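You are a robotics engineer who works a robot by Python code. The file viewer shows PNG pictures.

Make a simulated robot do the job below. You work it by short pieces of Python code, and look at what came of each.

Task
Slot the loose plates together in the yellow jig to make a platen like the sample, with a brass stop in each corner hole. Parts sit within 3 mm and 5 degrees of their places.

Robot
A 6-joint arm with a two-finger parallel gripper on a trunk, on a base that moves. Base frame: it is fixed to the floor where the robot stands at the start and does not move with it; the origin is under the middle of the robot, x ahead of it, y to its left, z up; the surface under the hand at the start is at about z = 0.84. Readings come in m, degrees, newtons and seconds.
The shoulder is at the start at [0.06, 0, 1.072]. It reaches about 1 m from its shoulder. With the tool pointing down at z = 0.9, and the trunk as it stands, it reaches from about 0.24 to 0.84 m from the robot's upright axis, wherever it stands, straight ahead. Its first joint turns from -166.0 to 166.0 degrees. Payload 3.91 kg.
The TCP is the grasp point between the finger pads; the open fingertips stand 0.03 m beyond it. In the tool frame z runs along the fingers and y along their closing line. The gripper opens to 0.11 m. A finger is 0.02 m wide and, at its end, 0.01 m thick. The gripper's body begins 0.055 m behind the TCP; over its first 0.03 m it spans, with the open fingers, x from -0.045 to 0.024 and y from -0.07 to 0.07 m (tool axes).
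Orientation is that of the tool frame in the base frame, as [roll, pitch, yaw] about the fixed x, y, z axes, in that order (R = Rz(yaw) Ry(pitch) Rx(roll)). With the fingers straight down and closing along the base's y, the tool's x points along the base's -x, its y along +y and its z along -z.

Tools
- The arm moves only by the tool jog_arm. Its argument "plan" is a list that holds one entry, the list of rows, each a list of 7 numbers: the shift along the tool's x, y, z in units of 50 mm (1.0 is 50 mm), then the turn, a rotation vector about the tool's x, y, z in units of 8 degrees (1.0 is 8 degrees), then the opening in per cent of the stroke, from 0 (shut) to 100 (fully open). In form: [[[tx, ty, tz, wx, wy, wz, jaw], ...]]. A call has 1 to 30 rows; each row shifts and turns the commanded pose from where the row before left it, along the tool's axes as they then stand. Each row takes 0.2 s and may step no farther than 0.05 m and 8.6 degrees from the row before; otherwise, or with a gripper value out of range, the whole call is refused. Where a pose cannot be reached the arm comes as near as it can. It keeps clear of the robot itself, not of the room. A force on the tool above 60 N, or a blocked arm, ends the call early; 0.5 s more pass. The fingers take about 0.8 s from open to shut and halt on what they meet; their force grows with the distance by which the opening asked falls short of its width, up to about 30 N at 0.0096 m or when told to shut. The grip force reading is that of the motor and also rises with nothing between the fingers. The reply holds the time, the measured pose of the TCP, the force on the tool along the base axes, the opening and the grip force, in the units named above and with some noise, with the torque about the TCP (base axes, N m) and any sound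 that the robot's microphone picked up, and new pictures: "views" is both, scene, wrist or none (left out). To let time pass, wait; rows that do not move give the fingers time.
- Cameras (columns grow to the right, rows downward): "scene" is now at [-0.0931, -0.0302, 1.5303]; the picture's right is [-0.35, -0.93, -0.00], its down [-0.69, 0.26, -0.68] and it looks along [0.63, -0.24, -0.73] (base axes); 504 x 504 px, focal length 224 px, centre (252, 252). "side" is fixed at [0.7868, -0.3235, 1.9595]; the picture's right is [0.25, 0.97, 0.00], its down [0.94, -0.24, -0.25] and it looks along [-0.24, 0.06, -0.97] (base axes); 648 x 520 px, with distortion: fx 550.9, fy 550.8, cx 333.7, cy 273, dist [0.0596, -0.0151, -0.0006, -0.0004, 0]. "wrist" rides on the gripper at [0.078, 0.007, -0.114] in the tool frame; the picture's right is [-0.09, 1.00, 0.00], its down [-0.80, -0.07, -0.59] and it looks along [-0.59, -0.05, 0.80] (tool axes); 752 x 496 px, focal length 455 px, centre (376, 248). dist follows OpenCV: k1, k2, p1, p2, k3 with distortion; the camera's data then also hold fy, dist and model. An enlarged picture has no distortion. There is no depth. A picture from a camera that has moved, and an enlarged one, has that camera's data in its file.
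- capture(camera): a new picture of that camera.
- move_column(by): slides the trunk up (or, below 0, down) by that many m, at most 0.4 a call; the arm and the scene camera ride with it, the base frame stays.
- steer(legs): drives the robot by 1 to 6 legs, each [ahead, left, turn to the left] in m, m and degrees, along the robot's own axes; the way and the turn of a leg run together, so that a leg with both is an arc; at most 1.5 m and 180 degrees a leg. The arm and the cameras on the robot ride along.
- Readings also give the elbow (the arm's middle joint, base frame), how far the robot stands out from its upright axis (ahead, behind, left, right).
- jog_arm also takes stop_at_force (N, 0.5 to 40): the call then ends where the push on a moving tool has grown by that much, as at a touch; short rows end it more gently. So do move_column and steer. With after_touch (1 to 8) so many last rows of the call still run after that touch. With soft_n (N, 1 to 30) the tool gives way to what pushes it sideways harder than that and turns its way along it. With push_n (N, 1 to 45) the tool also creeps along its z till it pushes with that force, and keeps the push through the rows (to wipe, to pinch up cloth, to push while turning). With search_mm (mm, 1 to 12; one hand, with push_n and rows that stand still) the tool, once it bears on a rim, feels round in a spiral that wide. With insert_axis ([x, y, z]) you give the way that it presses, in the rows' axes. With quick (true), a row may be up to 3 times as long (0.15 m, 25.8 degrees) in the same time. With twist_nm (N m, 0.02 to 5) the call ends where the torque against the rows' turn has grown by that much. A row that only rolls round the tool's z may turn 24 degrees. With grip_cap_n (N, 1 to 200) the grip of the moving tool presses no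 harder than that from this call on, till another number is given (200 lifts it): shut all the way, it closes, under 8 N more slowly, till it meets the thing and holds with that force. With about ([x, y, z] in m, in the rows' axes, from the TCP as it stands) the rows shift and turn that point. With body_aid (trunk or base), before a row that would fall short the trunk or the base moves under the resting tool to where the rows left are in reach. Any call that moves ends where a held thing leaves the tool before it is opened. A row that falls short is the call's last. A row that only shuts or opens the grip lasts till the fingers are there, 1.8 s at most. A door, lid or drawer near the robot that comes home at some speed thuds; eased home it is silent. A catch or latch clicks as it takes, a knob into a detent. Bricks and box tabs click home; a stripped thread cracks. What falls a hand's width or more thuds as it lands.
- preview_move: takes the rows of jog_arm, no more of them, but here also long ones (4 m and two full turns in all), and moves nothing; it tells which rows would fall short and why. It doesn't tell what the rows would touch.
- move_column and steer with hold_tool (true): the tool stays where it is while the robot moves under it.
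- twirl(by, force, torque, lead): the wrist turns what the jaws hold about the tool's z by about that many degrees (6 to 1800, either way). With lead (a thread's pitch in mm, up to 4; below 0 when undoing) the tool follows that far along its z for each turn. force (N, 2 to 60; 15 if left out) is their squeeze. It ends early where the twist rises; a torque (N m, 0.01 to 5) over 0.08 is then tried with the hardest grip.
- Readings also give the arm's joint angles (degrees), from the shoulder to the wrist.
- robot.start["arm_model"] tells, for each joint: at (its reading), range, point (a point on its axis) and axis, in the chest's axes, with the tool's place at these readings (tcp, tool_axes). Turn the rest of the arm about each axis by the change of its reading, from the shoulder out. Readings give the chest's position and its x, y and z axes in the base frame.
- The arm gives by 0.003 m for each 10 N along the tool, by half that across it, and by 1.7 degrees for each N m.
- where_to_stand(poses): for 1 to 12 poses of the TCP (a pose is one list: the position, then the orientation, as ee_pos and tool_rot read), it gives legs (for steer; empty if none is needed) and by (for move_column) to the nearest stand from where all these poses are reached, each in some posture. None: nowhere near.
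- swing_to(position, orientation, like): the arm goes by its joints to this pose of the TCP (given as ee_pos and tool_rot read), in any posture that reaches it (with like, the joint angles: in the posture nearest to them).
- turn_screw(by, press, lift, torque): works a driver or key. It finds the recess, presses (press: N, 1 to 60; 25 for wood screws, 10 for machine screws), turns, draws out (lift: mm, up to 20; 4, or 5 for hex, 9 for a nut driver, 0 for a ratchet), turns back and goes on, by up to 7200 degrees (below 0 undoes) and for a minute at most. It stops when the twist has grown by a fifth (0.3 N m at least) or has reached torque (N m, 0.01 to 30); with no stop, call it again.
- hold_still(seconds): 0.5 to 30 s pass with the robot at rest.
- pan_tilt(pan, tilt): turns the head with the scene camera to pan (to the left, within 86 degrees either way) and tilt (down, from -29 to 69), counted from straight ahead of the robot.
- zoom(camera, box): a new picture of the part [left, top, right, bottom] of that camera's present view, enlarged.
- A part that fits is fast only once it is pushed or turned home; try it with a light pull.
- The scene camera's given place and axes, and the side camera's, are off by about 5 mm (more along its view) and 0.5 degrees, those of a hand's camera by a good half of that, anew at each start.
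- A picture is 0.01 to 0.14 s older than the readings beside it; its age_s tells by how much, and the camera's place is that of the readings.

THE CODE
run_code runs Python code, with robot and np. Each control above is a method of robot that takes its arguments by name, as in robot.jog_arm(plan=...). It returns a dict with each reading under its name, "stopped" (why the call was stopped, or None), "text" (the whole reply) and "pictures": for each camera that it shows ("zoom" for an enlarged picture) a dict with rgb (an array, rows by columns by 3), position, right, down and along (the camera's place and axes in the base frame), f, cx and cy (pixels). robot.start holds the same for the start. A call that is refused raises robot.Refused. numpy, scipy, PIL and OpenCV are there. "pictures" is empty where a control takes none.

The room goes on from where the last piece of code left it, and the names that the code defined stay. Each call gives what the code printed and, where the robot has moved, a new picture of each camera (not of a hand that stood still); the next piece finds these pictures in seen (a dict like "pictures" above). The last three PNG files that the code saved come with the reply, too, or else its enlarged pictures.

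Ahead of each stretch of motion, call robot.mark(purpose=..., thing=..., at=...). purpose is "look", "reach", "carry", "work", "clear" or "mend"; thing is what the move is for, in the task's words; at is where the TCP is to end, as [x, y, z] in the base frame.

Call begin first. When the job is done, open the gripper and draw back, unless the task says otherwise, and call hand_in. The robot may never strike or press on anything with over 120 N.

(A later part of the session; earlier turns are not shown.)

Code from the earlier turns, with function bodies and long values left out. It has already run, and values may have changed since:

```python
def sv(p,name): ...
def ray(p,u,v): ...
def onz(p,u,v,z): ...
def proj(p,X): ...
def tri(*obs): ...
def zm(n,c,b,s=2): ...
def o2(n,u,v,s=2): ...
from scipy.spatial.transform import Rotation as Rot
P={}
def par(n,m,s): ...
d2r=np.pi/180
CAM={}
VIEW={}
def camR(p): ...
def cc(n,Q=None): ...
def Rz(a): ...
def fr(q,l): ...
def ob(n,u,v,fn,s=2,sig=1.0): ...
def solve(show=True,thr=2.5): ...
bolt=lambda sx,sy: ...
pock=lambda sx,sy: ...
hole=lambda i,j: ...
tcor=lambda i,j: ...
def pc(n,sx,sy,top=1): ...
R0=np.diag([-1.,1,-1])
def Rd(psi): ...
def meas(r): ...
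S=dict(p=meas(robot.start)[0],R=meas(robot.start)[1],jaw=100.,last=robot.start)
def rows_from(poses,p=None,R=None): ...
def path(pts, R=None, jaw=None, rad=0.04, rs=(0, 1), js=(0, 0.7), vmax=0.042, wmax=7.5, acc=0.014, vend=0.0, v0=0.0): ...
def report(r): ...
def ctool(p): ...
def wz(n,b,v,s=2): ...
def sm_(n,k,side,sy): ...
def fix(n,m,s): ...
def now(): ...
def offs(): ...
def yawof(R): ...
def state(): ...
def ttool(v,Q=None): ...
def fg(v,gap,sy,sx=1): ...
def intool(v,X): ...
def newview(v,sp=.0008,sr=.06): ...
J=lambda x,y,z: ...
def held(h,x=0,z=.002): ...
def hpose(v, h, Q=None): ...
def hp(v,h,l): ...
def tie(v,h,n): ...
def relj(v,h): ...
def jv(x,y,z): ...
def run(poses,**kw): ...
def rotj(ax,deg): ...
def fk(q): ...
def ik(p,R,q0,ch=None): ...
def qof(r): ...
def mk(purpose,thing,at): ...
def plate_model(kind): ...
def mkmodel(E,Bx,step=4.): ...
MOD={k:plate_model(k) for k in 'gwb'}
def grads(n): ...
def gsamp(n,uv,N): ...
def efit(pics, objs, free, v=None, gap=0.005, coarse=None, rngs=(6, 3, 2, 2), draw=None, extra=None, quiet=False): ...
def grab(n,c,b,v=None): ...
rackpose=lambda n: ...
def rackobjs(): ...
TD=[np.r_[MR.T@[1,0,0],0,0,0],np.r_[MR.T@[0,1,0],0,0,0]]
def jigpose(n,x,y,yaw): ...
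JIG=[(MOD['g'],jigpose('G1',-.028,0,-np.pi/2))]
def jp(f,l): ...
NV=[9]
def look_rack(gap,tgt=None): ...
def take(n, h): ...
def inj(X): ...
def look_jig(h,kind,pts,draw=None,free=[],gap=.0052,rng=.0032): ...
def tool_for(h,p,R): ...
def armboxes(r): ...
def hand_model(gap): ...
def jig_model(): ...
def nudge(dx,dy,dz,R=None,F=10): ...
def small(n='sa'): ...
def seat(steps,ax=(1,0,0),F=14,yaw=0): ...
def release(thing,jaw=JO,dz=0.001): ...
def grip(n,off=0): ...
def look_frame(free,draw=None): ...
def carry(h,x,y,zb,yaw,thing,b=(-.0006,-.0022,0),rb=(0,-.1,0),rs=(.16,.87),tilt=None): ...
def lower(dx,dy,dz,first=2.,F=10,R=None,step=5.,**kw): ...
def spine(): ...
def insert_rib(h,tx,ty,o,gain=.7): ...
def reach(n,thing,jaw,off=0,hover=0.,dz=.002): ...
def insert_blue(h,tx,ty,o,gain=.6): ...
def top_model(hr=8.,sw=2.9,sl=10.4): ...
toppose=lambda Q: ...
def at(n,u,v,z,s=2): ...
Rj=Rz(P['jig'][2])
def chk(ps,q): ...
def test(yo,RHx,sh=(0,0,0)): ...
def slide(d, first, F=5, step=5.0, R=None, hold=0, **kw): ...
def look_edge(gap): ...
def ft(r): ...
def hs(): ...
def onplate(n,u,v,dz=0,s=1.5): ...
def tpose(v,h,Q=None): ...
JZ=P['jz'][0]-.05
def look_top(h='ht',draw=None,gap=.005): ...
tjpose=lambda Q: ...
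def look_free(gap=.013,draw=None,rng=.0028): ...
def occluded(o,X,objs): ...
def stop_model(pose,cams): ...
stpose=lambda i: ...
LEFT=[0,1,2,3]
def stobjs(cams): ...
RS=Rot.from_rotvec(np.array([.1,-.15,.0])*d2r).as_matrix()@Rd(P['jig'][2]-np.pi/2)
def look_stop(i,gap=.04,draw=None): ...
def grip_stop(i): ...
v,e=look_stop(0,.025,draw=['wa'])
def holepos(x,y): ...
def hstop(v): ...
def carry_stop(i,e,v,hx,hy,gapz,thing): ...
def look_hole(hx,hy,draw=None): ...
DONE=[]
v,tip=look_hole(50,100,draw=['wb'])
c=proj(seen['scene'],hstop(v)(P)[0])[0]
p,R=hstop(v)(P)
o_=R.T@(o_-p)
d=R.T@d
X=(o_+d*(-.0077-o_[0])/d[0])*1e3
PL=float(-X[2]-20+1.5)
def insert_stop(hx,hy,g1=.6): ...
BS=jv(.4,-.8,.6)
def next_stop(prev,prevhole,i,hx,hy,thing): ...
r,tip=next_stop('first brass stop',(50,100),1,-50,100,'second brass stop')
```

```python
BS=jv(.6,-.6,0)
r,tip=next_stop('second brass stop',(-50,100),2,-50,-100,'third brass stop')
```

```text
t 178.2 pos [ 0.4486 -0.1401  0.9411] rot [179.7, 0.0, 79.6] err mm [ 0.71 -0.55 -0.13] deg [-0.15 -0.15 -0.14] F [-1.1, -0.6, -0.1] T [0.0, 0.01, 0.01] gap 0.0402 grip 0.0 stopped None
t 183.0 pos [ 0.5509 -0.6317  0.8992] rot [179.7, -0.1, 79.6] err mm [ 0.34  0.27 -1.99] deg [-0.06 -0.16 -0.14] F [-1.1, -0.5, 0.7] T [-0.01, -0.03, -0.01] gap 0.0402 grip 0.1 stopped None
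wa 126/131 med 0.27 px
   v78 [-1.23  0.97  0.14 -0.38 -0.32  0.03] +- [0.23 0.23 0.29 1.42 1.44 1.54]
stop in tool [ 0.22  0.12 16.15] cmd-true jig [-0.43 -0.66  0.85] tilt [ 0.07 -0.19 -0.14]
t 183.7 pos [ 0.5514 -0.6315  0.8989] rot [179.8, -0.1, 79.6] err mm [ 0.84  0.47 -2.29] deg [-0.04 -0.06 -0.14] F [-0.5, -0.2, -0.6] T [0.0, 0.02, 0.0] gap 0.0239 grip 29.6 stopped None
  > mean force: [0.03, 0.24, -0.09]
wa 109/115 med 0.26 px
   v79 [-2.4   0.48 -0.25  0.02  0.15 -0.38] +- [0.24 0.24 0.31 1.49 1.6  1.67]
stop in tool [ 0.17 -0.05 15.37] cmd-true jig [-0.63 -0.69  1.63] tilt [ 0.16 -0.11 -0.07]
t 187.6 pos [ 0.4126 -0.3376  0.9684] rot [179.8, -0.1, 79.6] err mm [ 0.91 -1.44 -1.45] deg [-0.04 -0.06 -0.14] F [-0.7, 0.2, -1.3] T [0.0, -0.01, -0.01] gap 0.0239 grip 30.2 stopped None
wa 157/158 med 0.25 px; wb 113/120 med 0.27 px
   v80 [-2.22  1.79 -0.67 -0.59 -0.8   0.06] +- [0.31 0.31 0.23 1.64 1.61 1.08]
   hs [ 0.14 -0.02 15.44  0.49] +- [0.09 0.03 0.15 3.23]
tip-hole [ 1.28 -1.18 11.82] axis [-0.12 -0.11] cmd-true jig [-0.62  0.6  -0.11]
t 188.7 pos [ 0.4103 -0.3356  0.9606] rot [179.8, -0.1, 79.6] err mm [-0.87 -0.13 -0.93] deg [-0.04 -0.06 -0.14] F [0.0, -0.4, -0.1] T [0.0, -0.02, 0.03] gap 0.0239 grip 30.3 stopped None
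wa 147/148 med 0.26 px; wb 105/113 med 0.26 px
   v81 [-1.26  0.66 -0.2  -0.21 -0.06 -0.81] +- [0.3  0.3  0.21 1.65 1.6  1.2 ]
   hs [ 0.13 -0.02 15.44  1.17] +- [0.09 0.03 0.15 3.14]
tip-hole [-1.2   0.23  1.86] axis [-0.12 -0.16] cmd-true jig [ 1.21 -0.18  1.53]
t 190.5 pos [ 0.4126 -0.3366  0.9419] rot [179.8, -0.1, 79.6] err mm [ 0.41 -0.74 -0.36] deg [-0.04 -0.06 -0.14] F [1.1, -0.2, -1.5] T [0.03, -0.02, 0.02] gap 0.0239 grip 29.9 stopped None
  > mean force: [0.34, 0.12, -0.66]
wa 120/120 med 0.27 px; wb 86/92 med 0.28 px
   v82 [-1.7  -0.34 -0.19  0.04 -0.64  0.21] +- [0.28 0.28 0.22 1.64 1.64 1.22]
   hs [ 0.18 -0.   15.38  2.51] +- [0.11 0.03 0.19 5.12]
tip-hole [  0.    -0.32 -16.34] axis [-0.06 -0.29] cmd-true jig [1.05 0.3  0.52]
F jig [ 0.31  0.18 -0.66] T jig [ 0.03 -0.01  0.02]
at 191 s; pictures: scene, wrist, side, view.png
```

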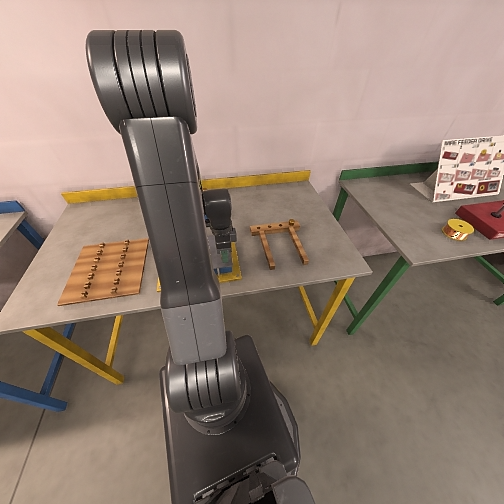

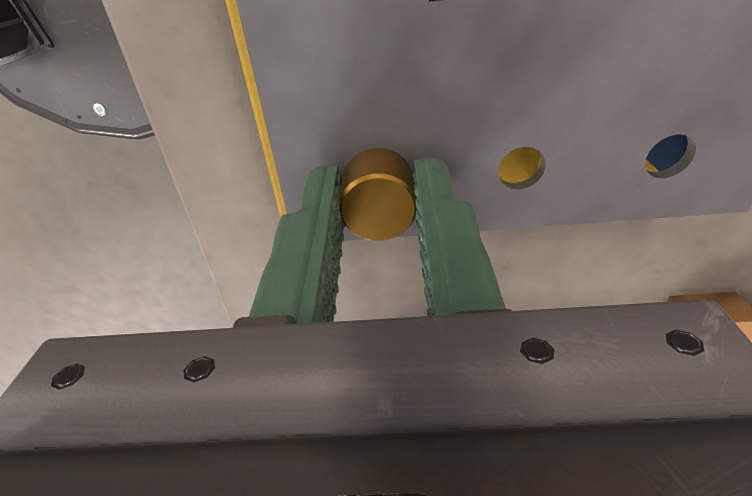

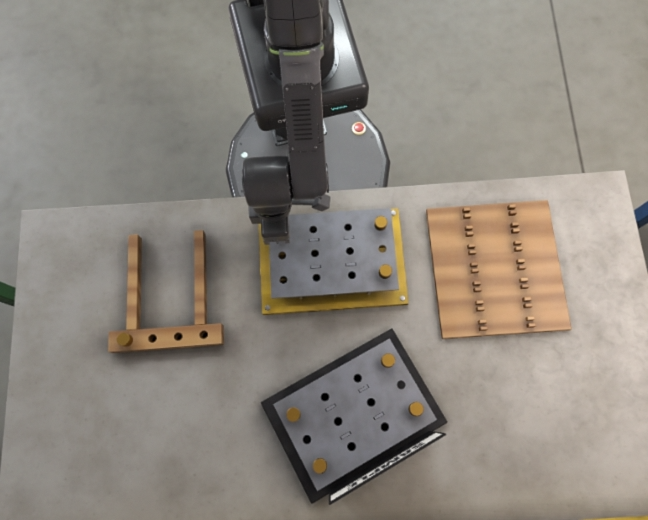

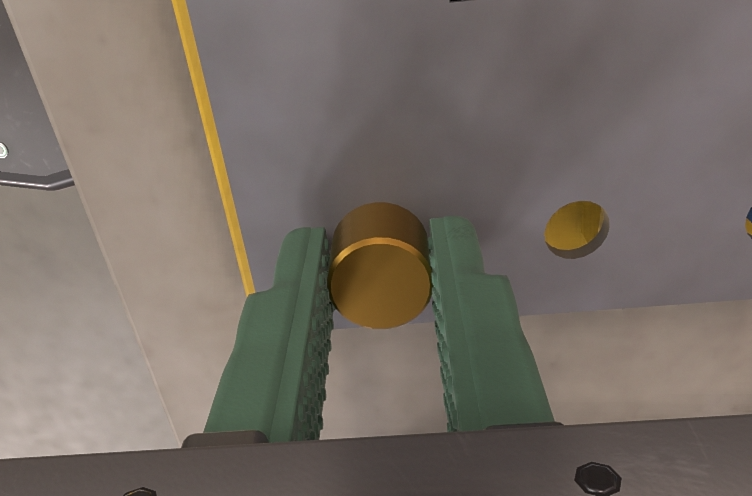

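```python
BS=jv(.6,-.3,.5)
r,tip=next_stop('third brass stop',(-50,-100),3,50,-100,'fourth brass stop')
```

```text
t 191.5 pos [ 0.4126 -0.3345  0.9424] rot [180.0, -0.1, 79.5] err mm [ 0.41  1.36 -0.36] deg [-0.    0.13 -0.23] F [0.8, -0.7, 0.3] T [-0.02, 0.03, 0.01] gap 0.0401 grip 0.1 stopped None
t 195.4 pos [ 0.5411 -0.6832  0.8999] rot [180.0, -0.1, 79.5] err mm [-0.55 -1.96 -1.29] deg [-0.    0.13 -0.23] F [0.2, -0.5, -0.4] T [0.0, 0.01, 0.02] gap 0.0401 grip 0.0 stopped None
wa 106/110 med 0.25 px
   v83 [-1.34 -0.09  0.67 -0.21 -0.31  0.03] +- [0.25 0.24 0.31 1.61 1.64 1.71]
stop in tool [ 1.51  0.93 15.73] cmd-true jig [0.36 0.66 1.28] tilt [ 0.21 -0.07 -0.13]
t 196.3 pos [ 0.5427 -0.6804  0.8992] rot [180.0, -0.2, 79.5] err mm [-0.14 -0.47 -2.  ] deg [ 0.1   0.11 -0.23] F [-1.0, 0.0, 0.5] T [-0.03, -0.02, 0.01] gap 0.0241 grip 30.1 stopped None
wa 90/94 med 0.25 px
   v84 [-0.92  0.65 -1.13 -0.29 -0.11  0.1 ] +- [0.25 0.25 0.35 1.61 1.66 1.72]
stop in tool [-0.5  -0.04 16.05] cmd-true jig [0.31 0.16 0.95] tilt [ 0.18 -0.05 -0.17]
t 199.7 pos [ 0.5103 -0.3559  0.9693] rot [180.0, -0.1, 79.5] err mm [ 0.07 -2.66 -1.73] deg [-0.    0.13 -0.23] F [-0.3, -0.2, -0.7] T [0.0, 0.03, 0.0] gap 0.0241 grip 29.7 stopped None
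wa 143/145 med 0.25 px; wb 109/118 med 0.25 px
   v85 [-1.93  0.87 -0.12 -0.35 -0.82 -0.2 ] +- [0.32 0.31 0.24 1.64 1.62 1.16]
   hs [-0.52 -0.02 16.07 -0.84] +- [0.09 0.03 0.15 2.94]
tip-hole [-0.05 -1.6  11.04] axis [ 0.1  -0.04] cmd-true jig [0.5  1.3  1.23]
t 200.6 pos [ 0.5092 -0.3519  0.9613] rot [-179.9, -0.1, 79.5] err mm [-1.19  0.56 -2.19] deg [ 0.02  0.23 -0.23] F [0.4, -0.5, -0.7] T [0.05, 0.0, 0.02] gap 0.0241 grip 29.8 stopped None
wa 149/149 med 0.26 px; wb 107/116 med 0.27 px
   v86 [-1.35  1.25 -1.67 -0.41 -0.7  -0.13] +- [0.31 0.3  0.23 1.61 1.63 1.16]
   hs [-0.51 -0.02 16.07 -0.44] +- [0.09 0.03 0.16 3.09]
tip-hole [-0.58  0.52  4.82] axis [ 0.15 -0.14] cmd-true jig [ 1.    0.07 -0.09]
t 202.6 pos [ 0.5112 -0.3532  0.9426] rot [179.9, -0.2, 79.7] err mm [ 0.38 -0.19  1.34] deg [ 0.08  0.02 -0.03] F [-1.2, -3.4, 4.9] T [-0.08, 0.08, -0.03] gap 0.0241 grip 30.2 stopped None
  > mean force: [-1.81, -3.04, 5.03]
wa 128/129 med 0.26 px; wb 83/91 med 0.25 px
   v87 [-1.06  1.4  -0.22 -0.53 -0.27 -0.61] +- [0.28 0.28 0.2  1.6  1.62 1.14]
   hs [-0.5  -0.01 16.03  1.24] +- [0.11 0.03 0.19 5.19]
tip-hole [  0.33   0.23 -16.61] axis [ 0.08 -0.15] cmd-true jig [ 0.7  -0.12 -0.85]
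F jig [-1.24 -3.31  5.03] T jig [-0.09  0.06 -0.03]
at 203 s; pictures: scene, wrist, side, view.png
```

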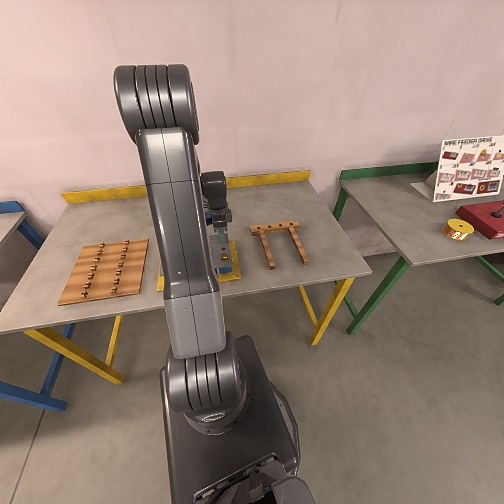

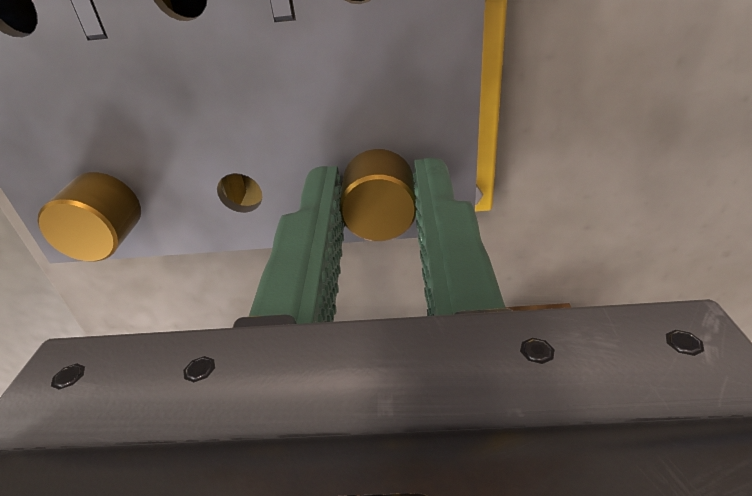

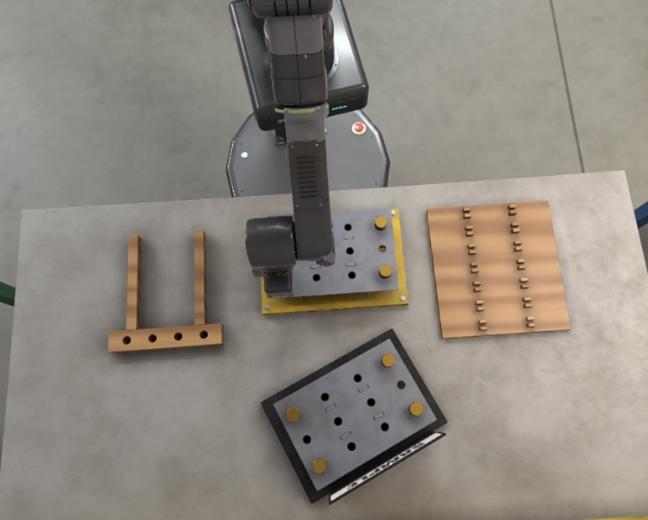

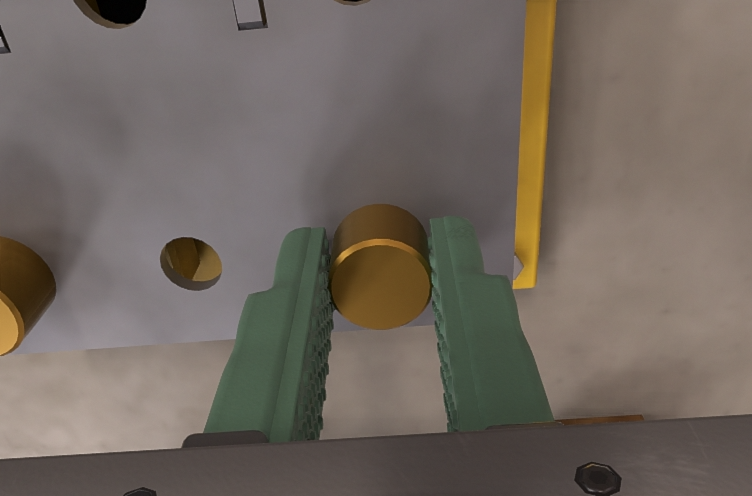

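```python
release('fourth brass stop',45/1.1,.001);DONE.append((50,-100))
end=J(-.06,-.31,1.1);mk('clear','platen',end)
r=run(path([S['p']+[0,0,.09],end],jaw=100,rad=.05,js=(.25,.9),acc=.012))
s='s%d'%NV[0];NV[0]+=1;newview(s,.003,.2)
zm('fa','side',[250,200,410,318],1.5);CAM['fa']='side'
c=proj(robot.capture(camera='scene')['pictures']['scene'],J(0,0,.89))[0]
zm('fc','scene',[int(c[0]-48),int(c[1]-46),int(c[0]+48),int(c[1]+50)],2);CAM['fc']='scene';VIEW['fc']=s
for i,d in enumerate(DONE): par('e%d'%i,[d[0]*1e-3,d[1]*1e-3,.075],.003)
ep=lambda i:(lambda Q:(fr(Q['jig'],Q['e%d'%i]+[0,0,JZ]),Rj))
fix('tj',P['tj'],[.003,.003,.002,1*d2r,1*d2r,1*d2r])
objs=JIG+[(MOD['t'],tjpose)]+[(stop_model(ep(i)(P),['fa','fc']),ep(i)) for i in range(4)]
efit(['fc'],objs,[s],coarse=(s,[[1,0,0,0,0,0],[0,1,0,0,0,0]],.006),quiet=True)
efit(['fa','fc'],objs,[s,'tj','e0','e1','e2','e3','B2','W1','W2','W3'],rngs=(4,3,2,2))
```

```text
t 204.6 pos [ 0.5106 -0.3532  0.9405] rot [-179.9, -0.2, 79.6] err mm [-0.22 -0.19 -1.76] deg [ 0.11  0.21 -0.13] F [0.2, 0.0, 0.3] T [-0.01, 0.01, 0.02] gap 0.045 grip 0.1 stopped None
t 207.9 pos [ 0.3622 -0.5434  1.0965] rot [179.7, 0.1, 79.8] err mm [-2.08 -2.16 -3.5 ] deg [-0.25 -0.13  0.06] F [-0.3, 0.2, 0.1] T [-0.02, 0.01, 0.01] gap 0.1099 grip 0.1 stopped None
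fa 757/834 med 0.27 px; fc 342/942 med 0.29 px
   s88 [ 0.02 -0.14  1.36  0.57 -0.47 -0.33] +- [1.7  1.86 1.28 2.23 2.05 2.03]
   tj [ 0.75  0.98  1.11 -3.71  2.84 -0.98] +- [0.14 0.08 0.46 3.89 2.7  1.17]
   e0 [ 50.56 100.92  75.29] +- [0.16 0.11 0.53]
   e1 [-49.23 101.4   75.76] +- [0.18 0.1  0.46]
   e2 [-50.76 -98.89  72.86] +- [0.39 0.14 1.05]
   e3 [ 50.97 -98.7   76.54] +- [0.24 0.12 0.86]
   B2 [ 0.01  0.05  0.11  1.9   0.31 -0.1 ] +- [0.24 0.28 0.46 7.81 3.17 1.68]
   W1 [-0.1   0.17  0.04  5.32  0.47  0.47] +- [0.26 0.26 0.49 7.51 3.43 1.7 ]
   W2 [-0.05  0.19  0.04  4.8   0.2   0.22] +- [0.24 0.23 0.46 6.96 3.41 1.56]
   W3 [ 0.03  0.2  -0.01  4.17 -0.19  0.02] +- [0.24 0.23 0.49 6.85 3.4  1.58]
at 208 s; pictures: scene, wrist, side, fa.png, fc.png
```

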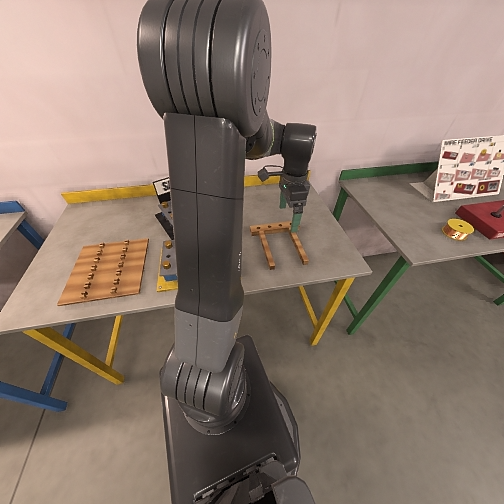

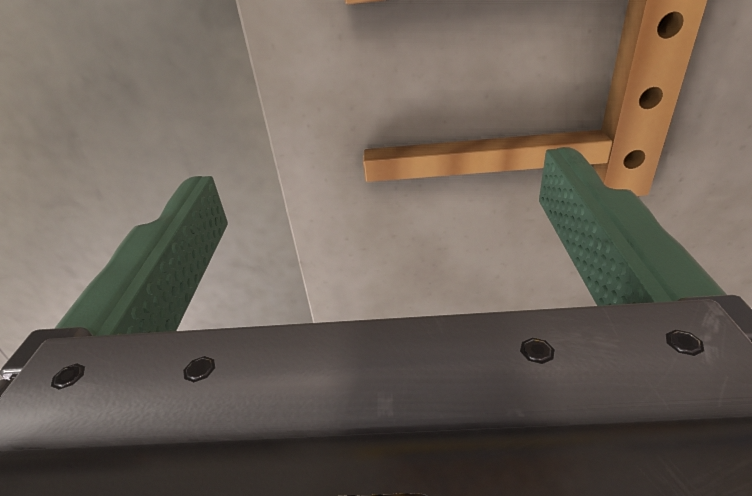

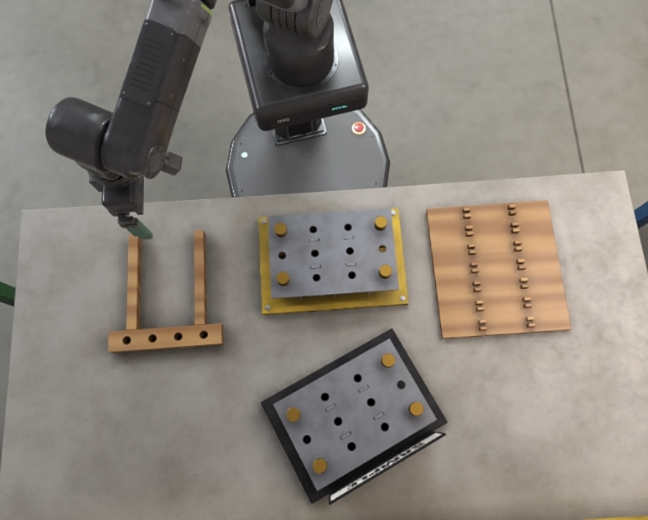

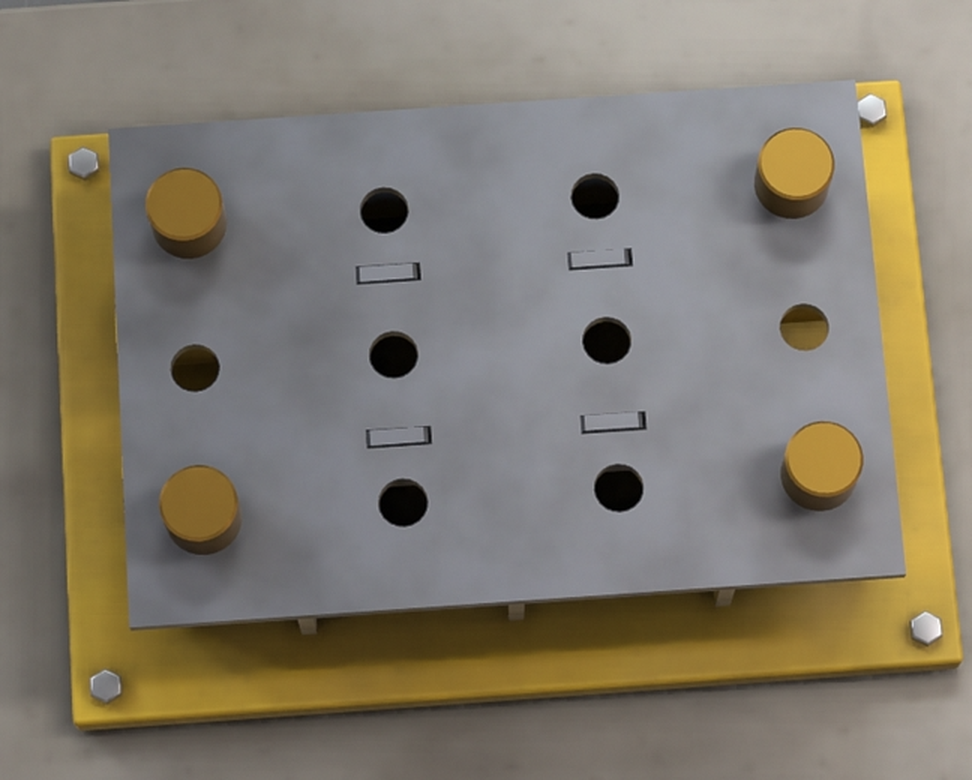

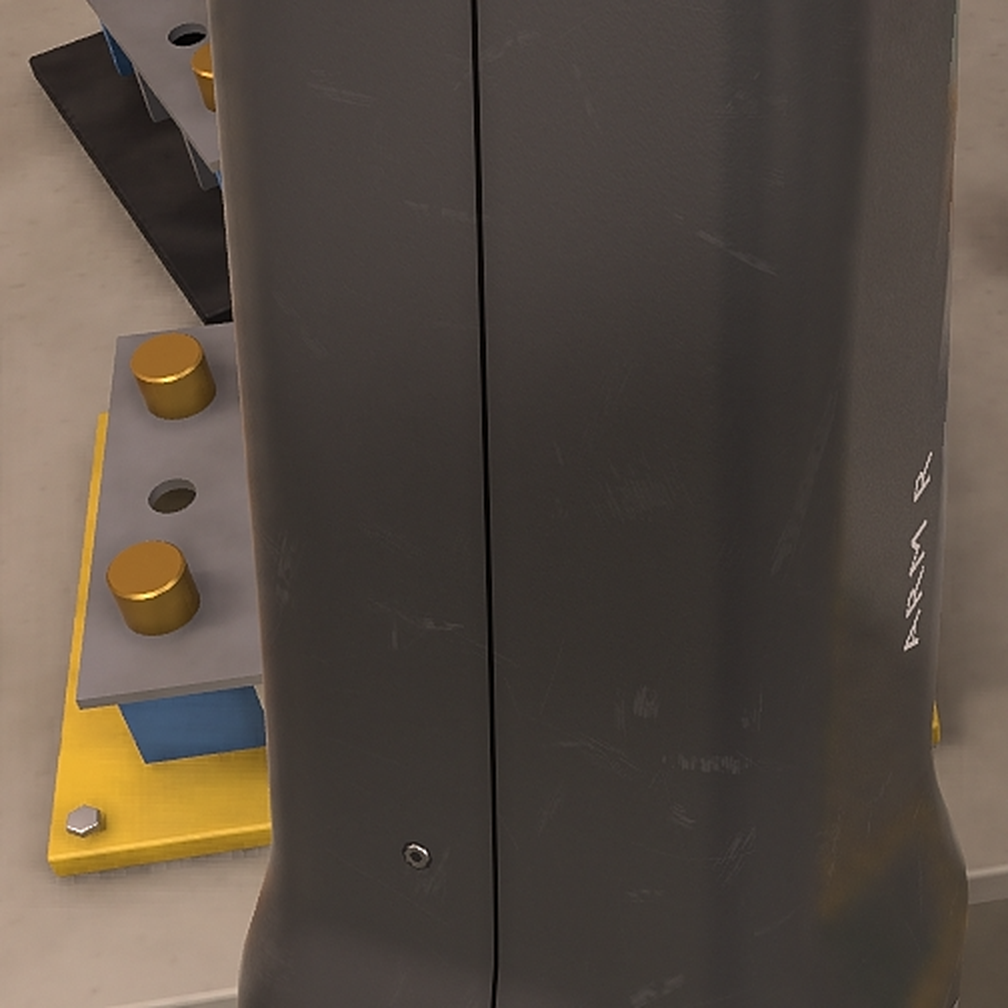

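Request:
hand_in()

```text
Handed in.
```

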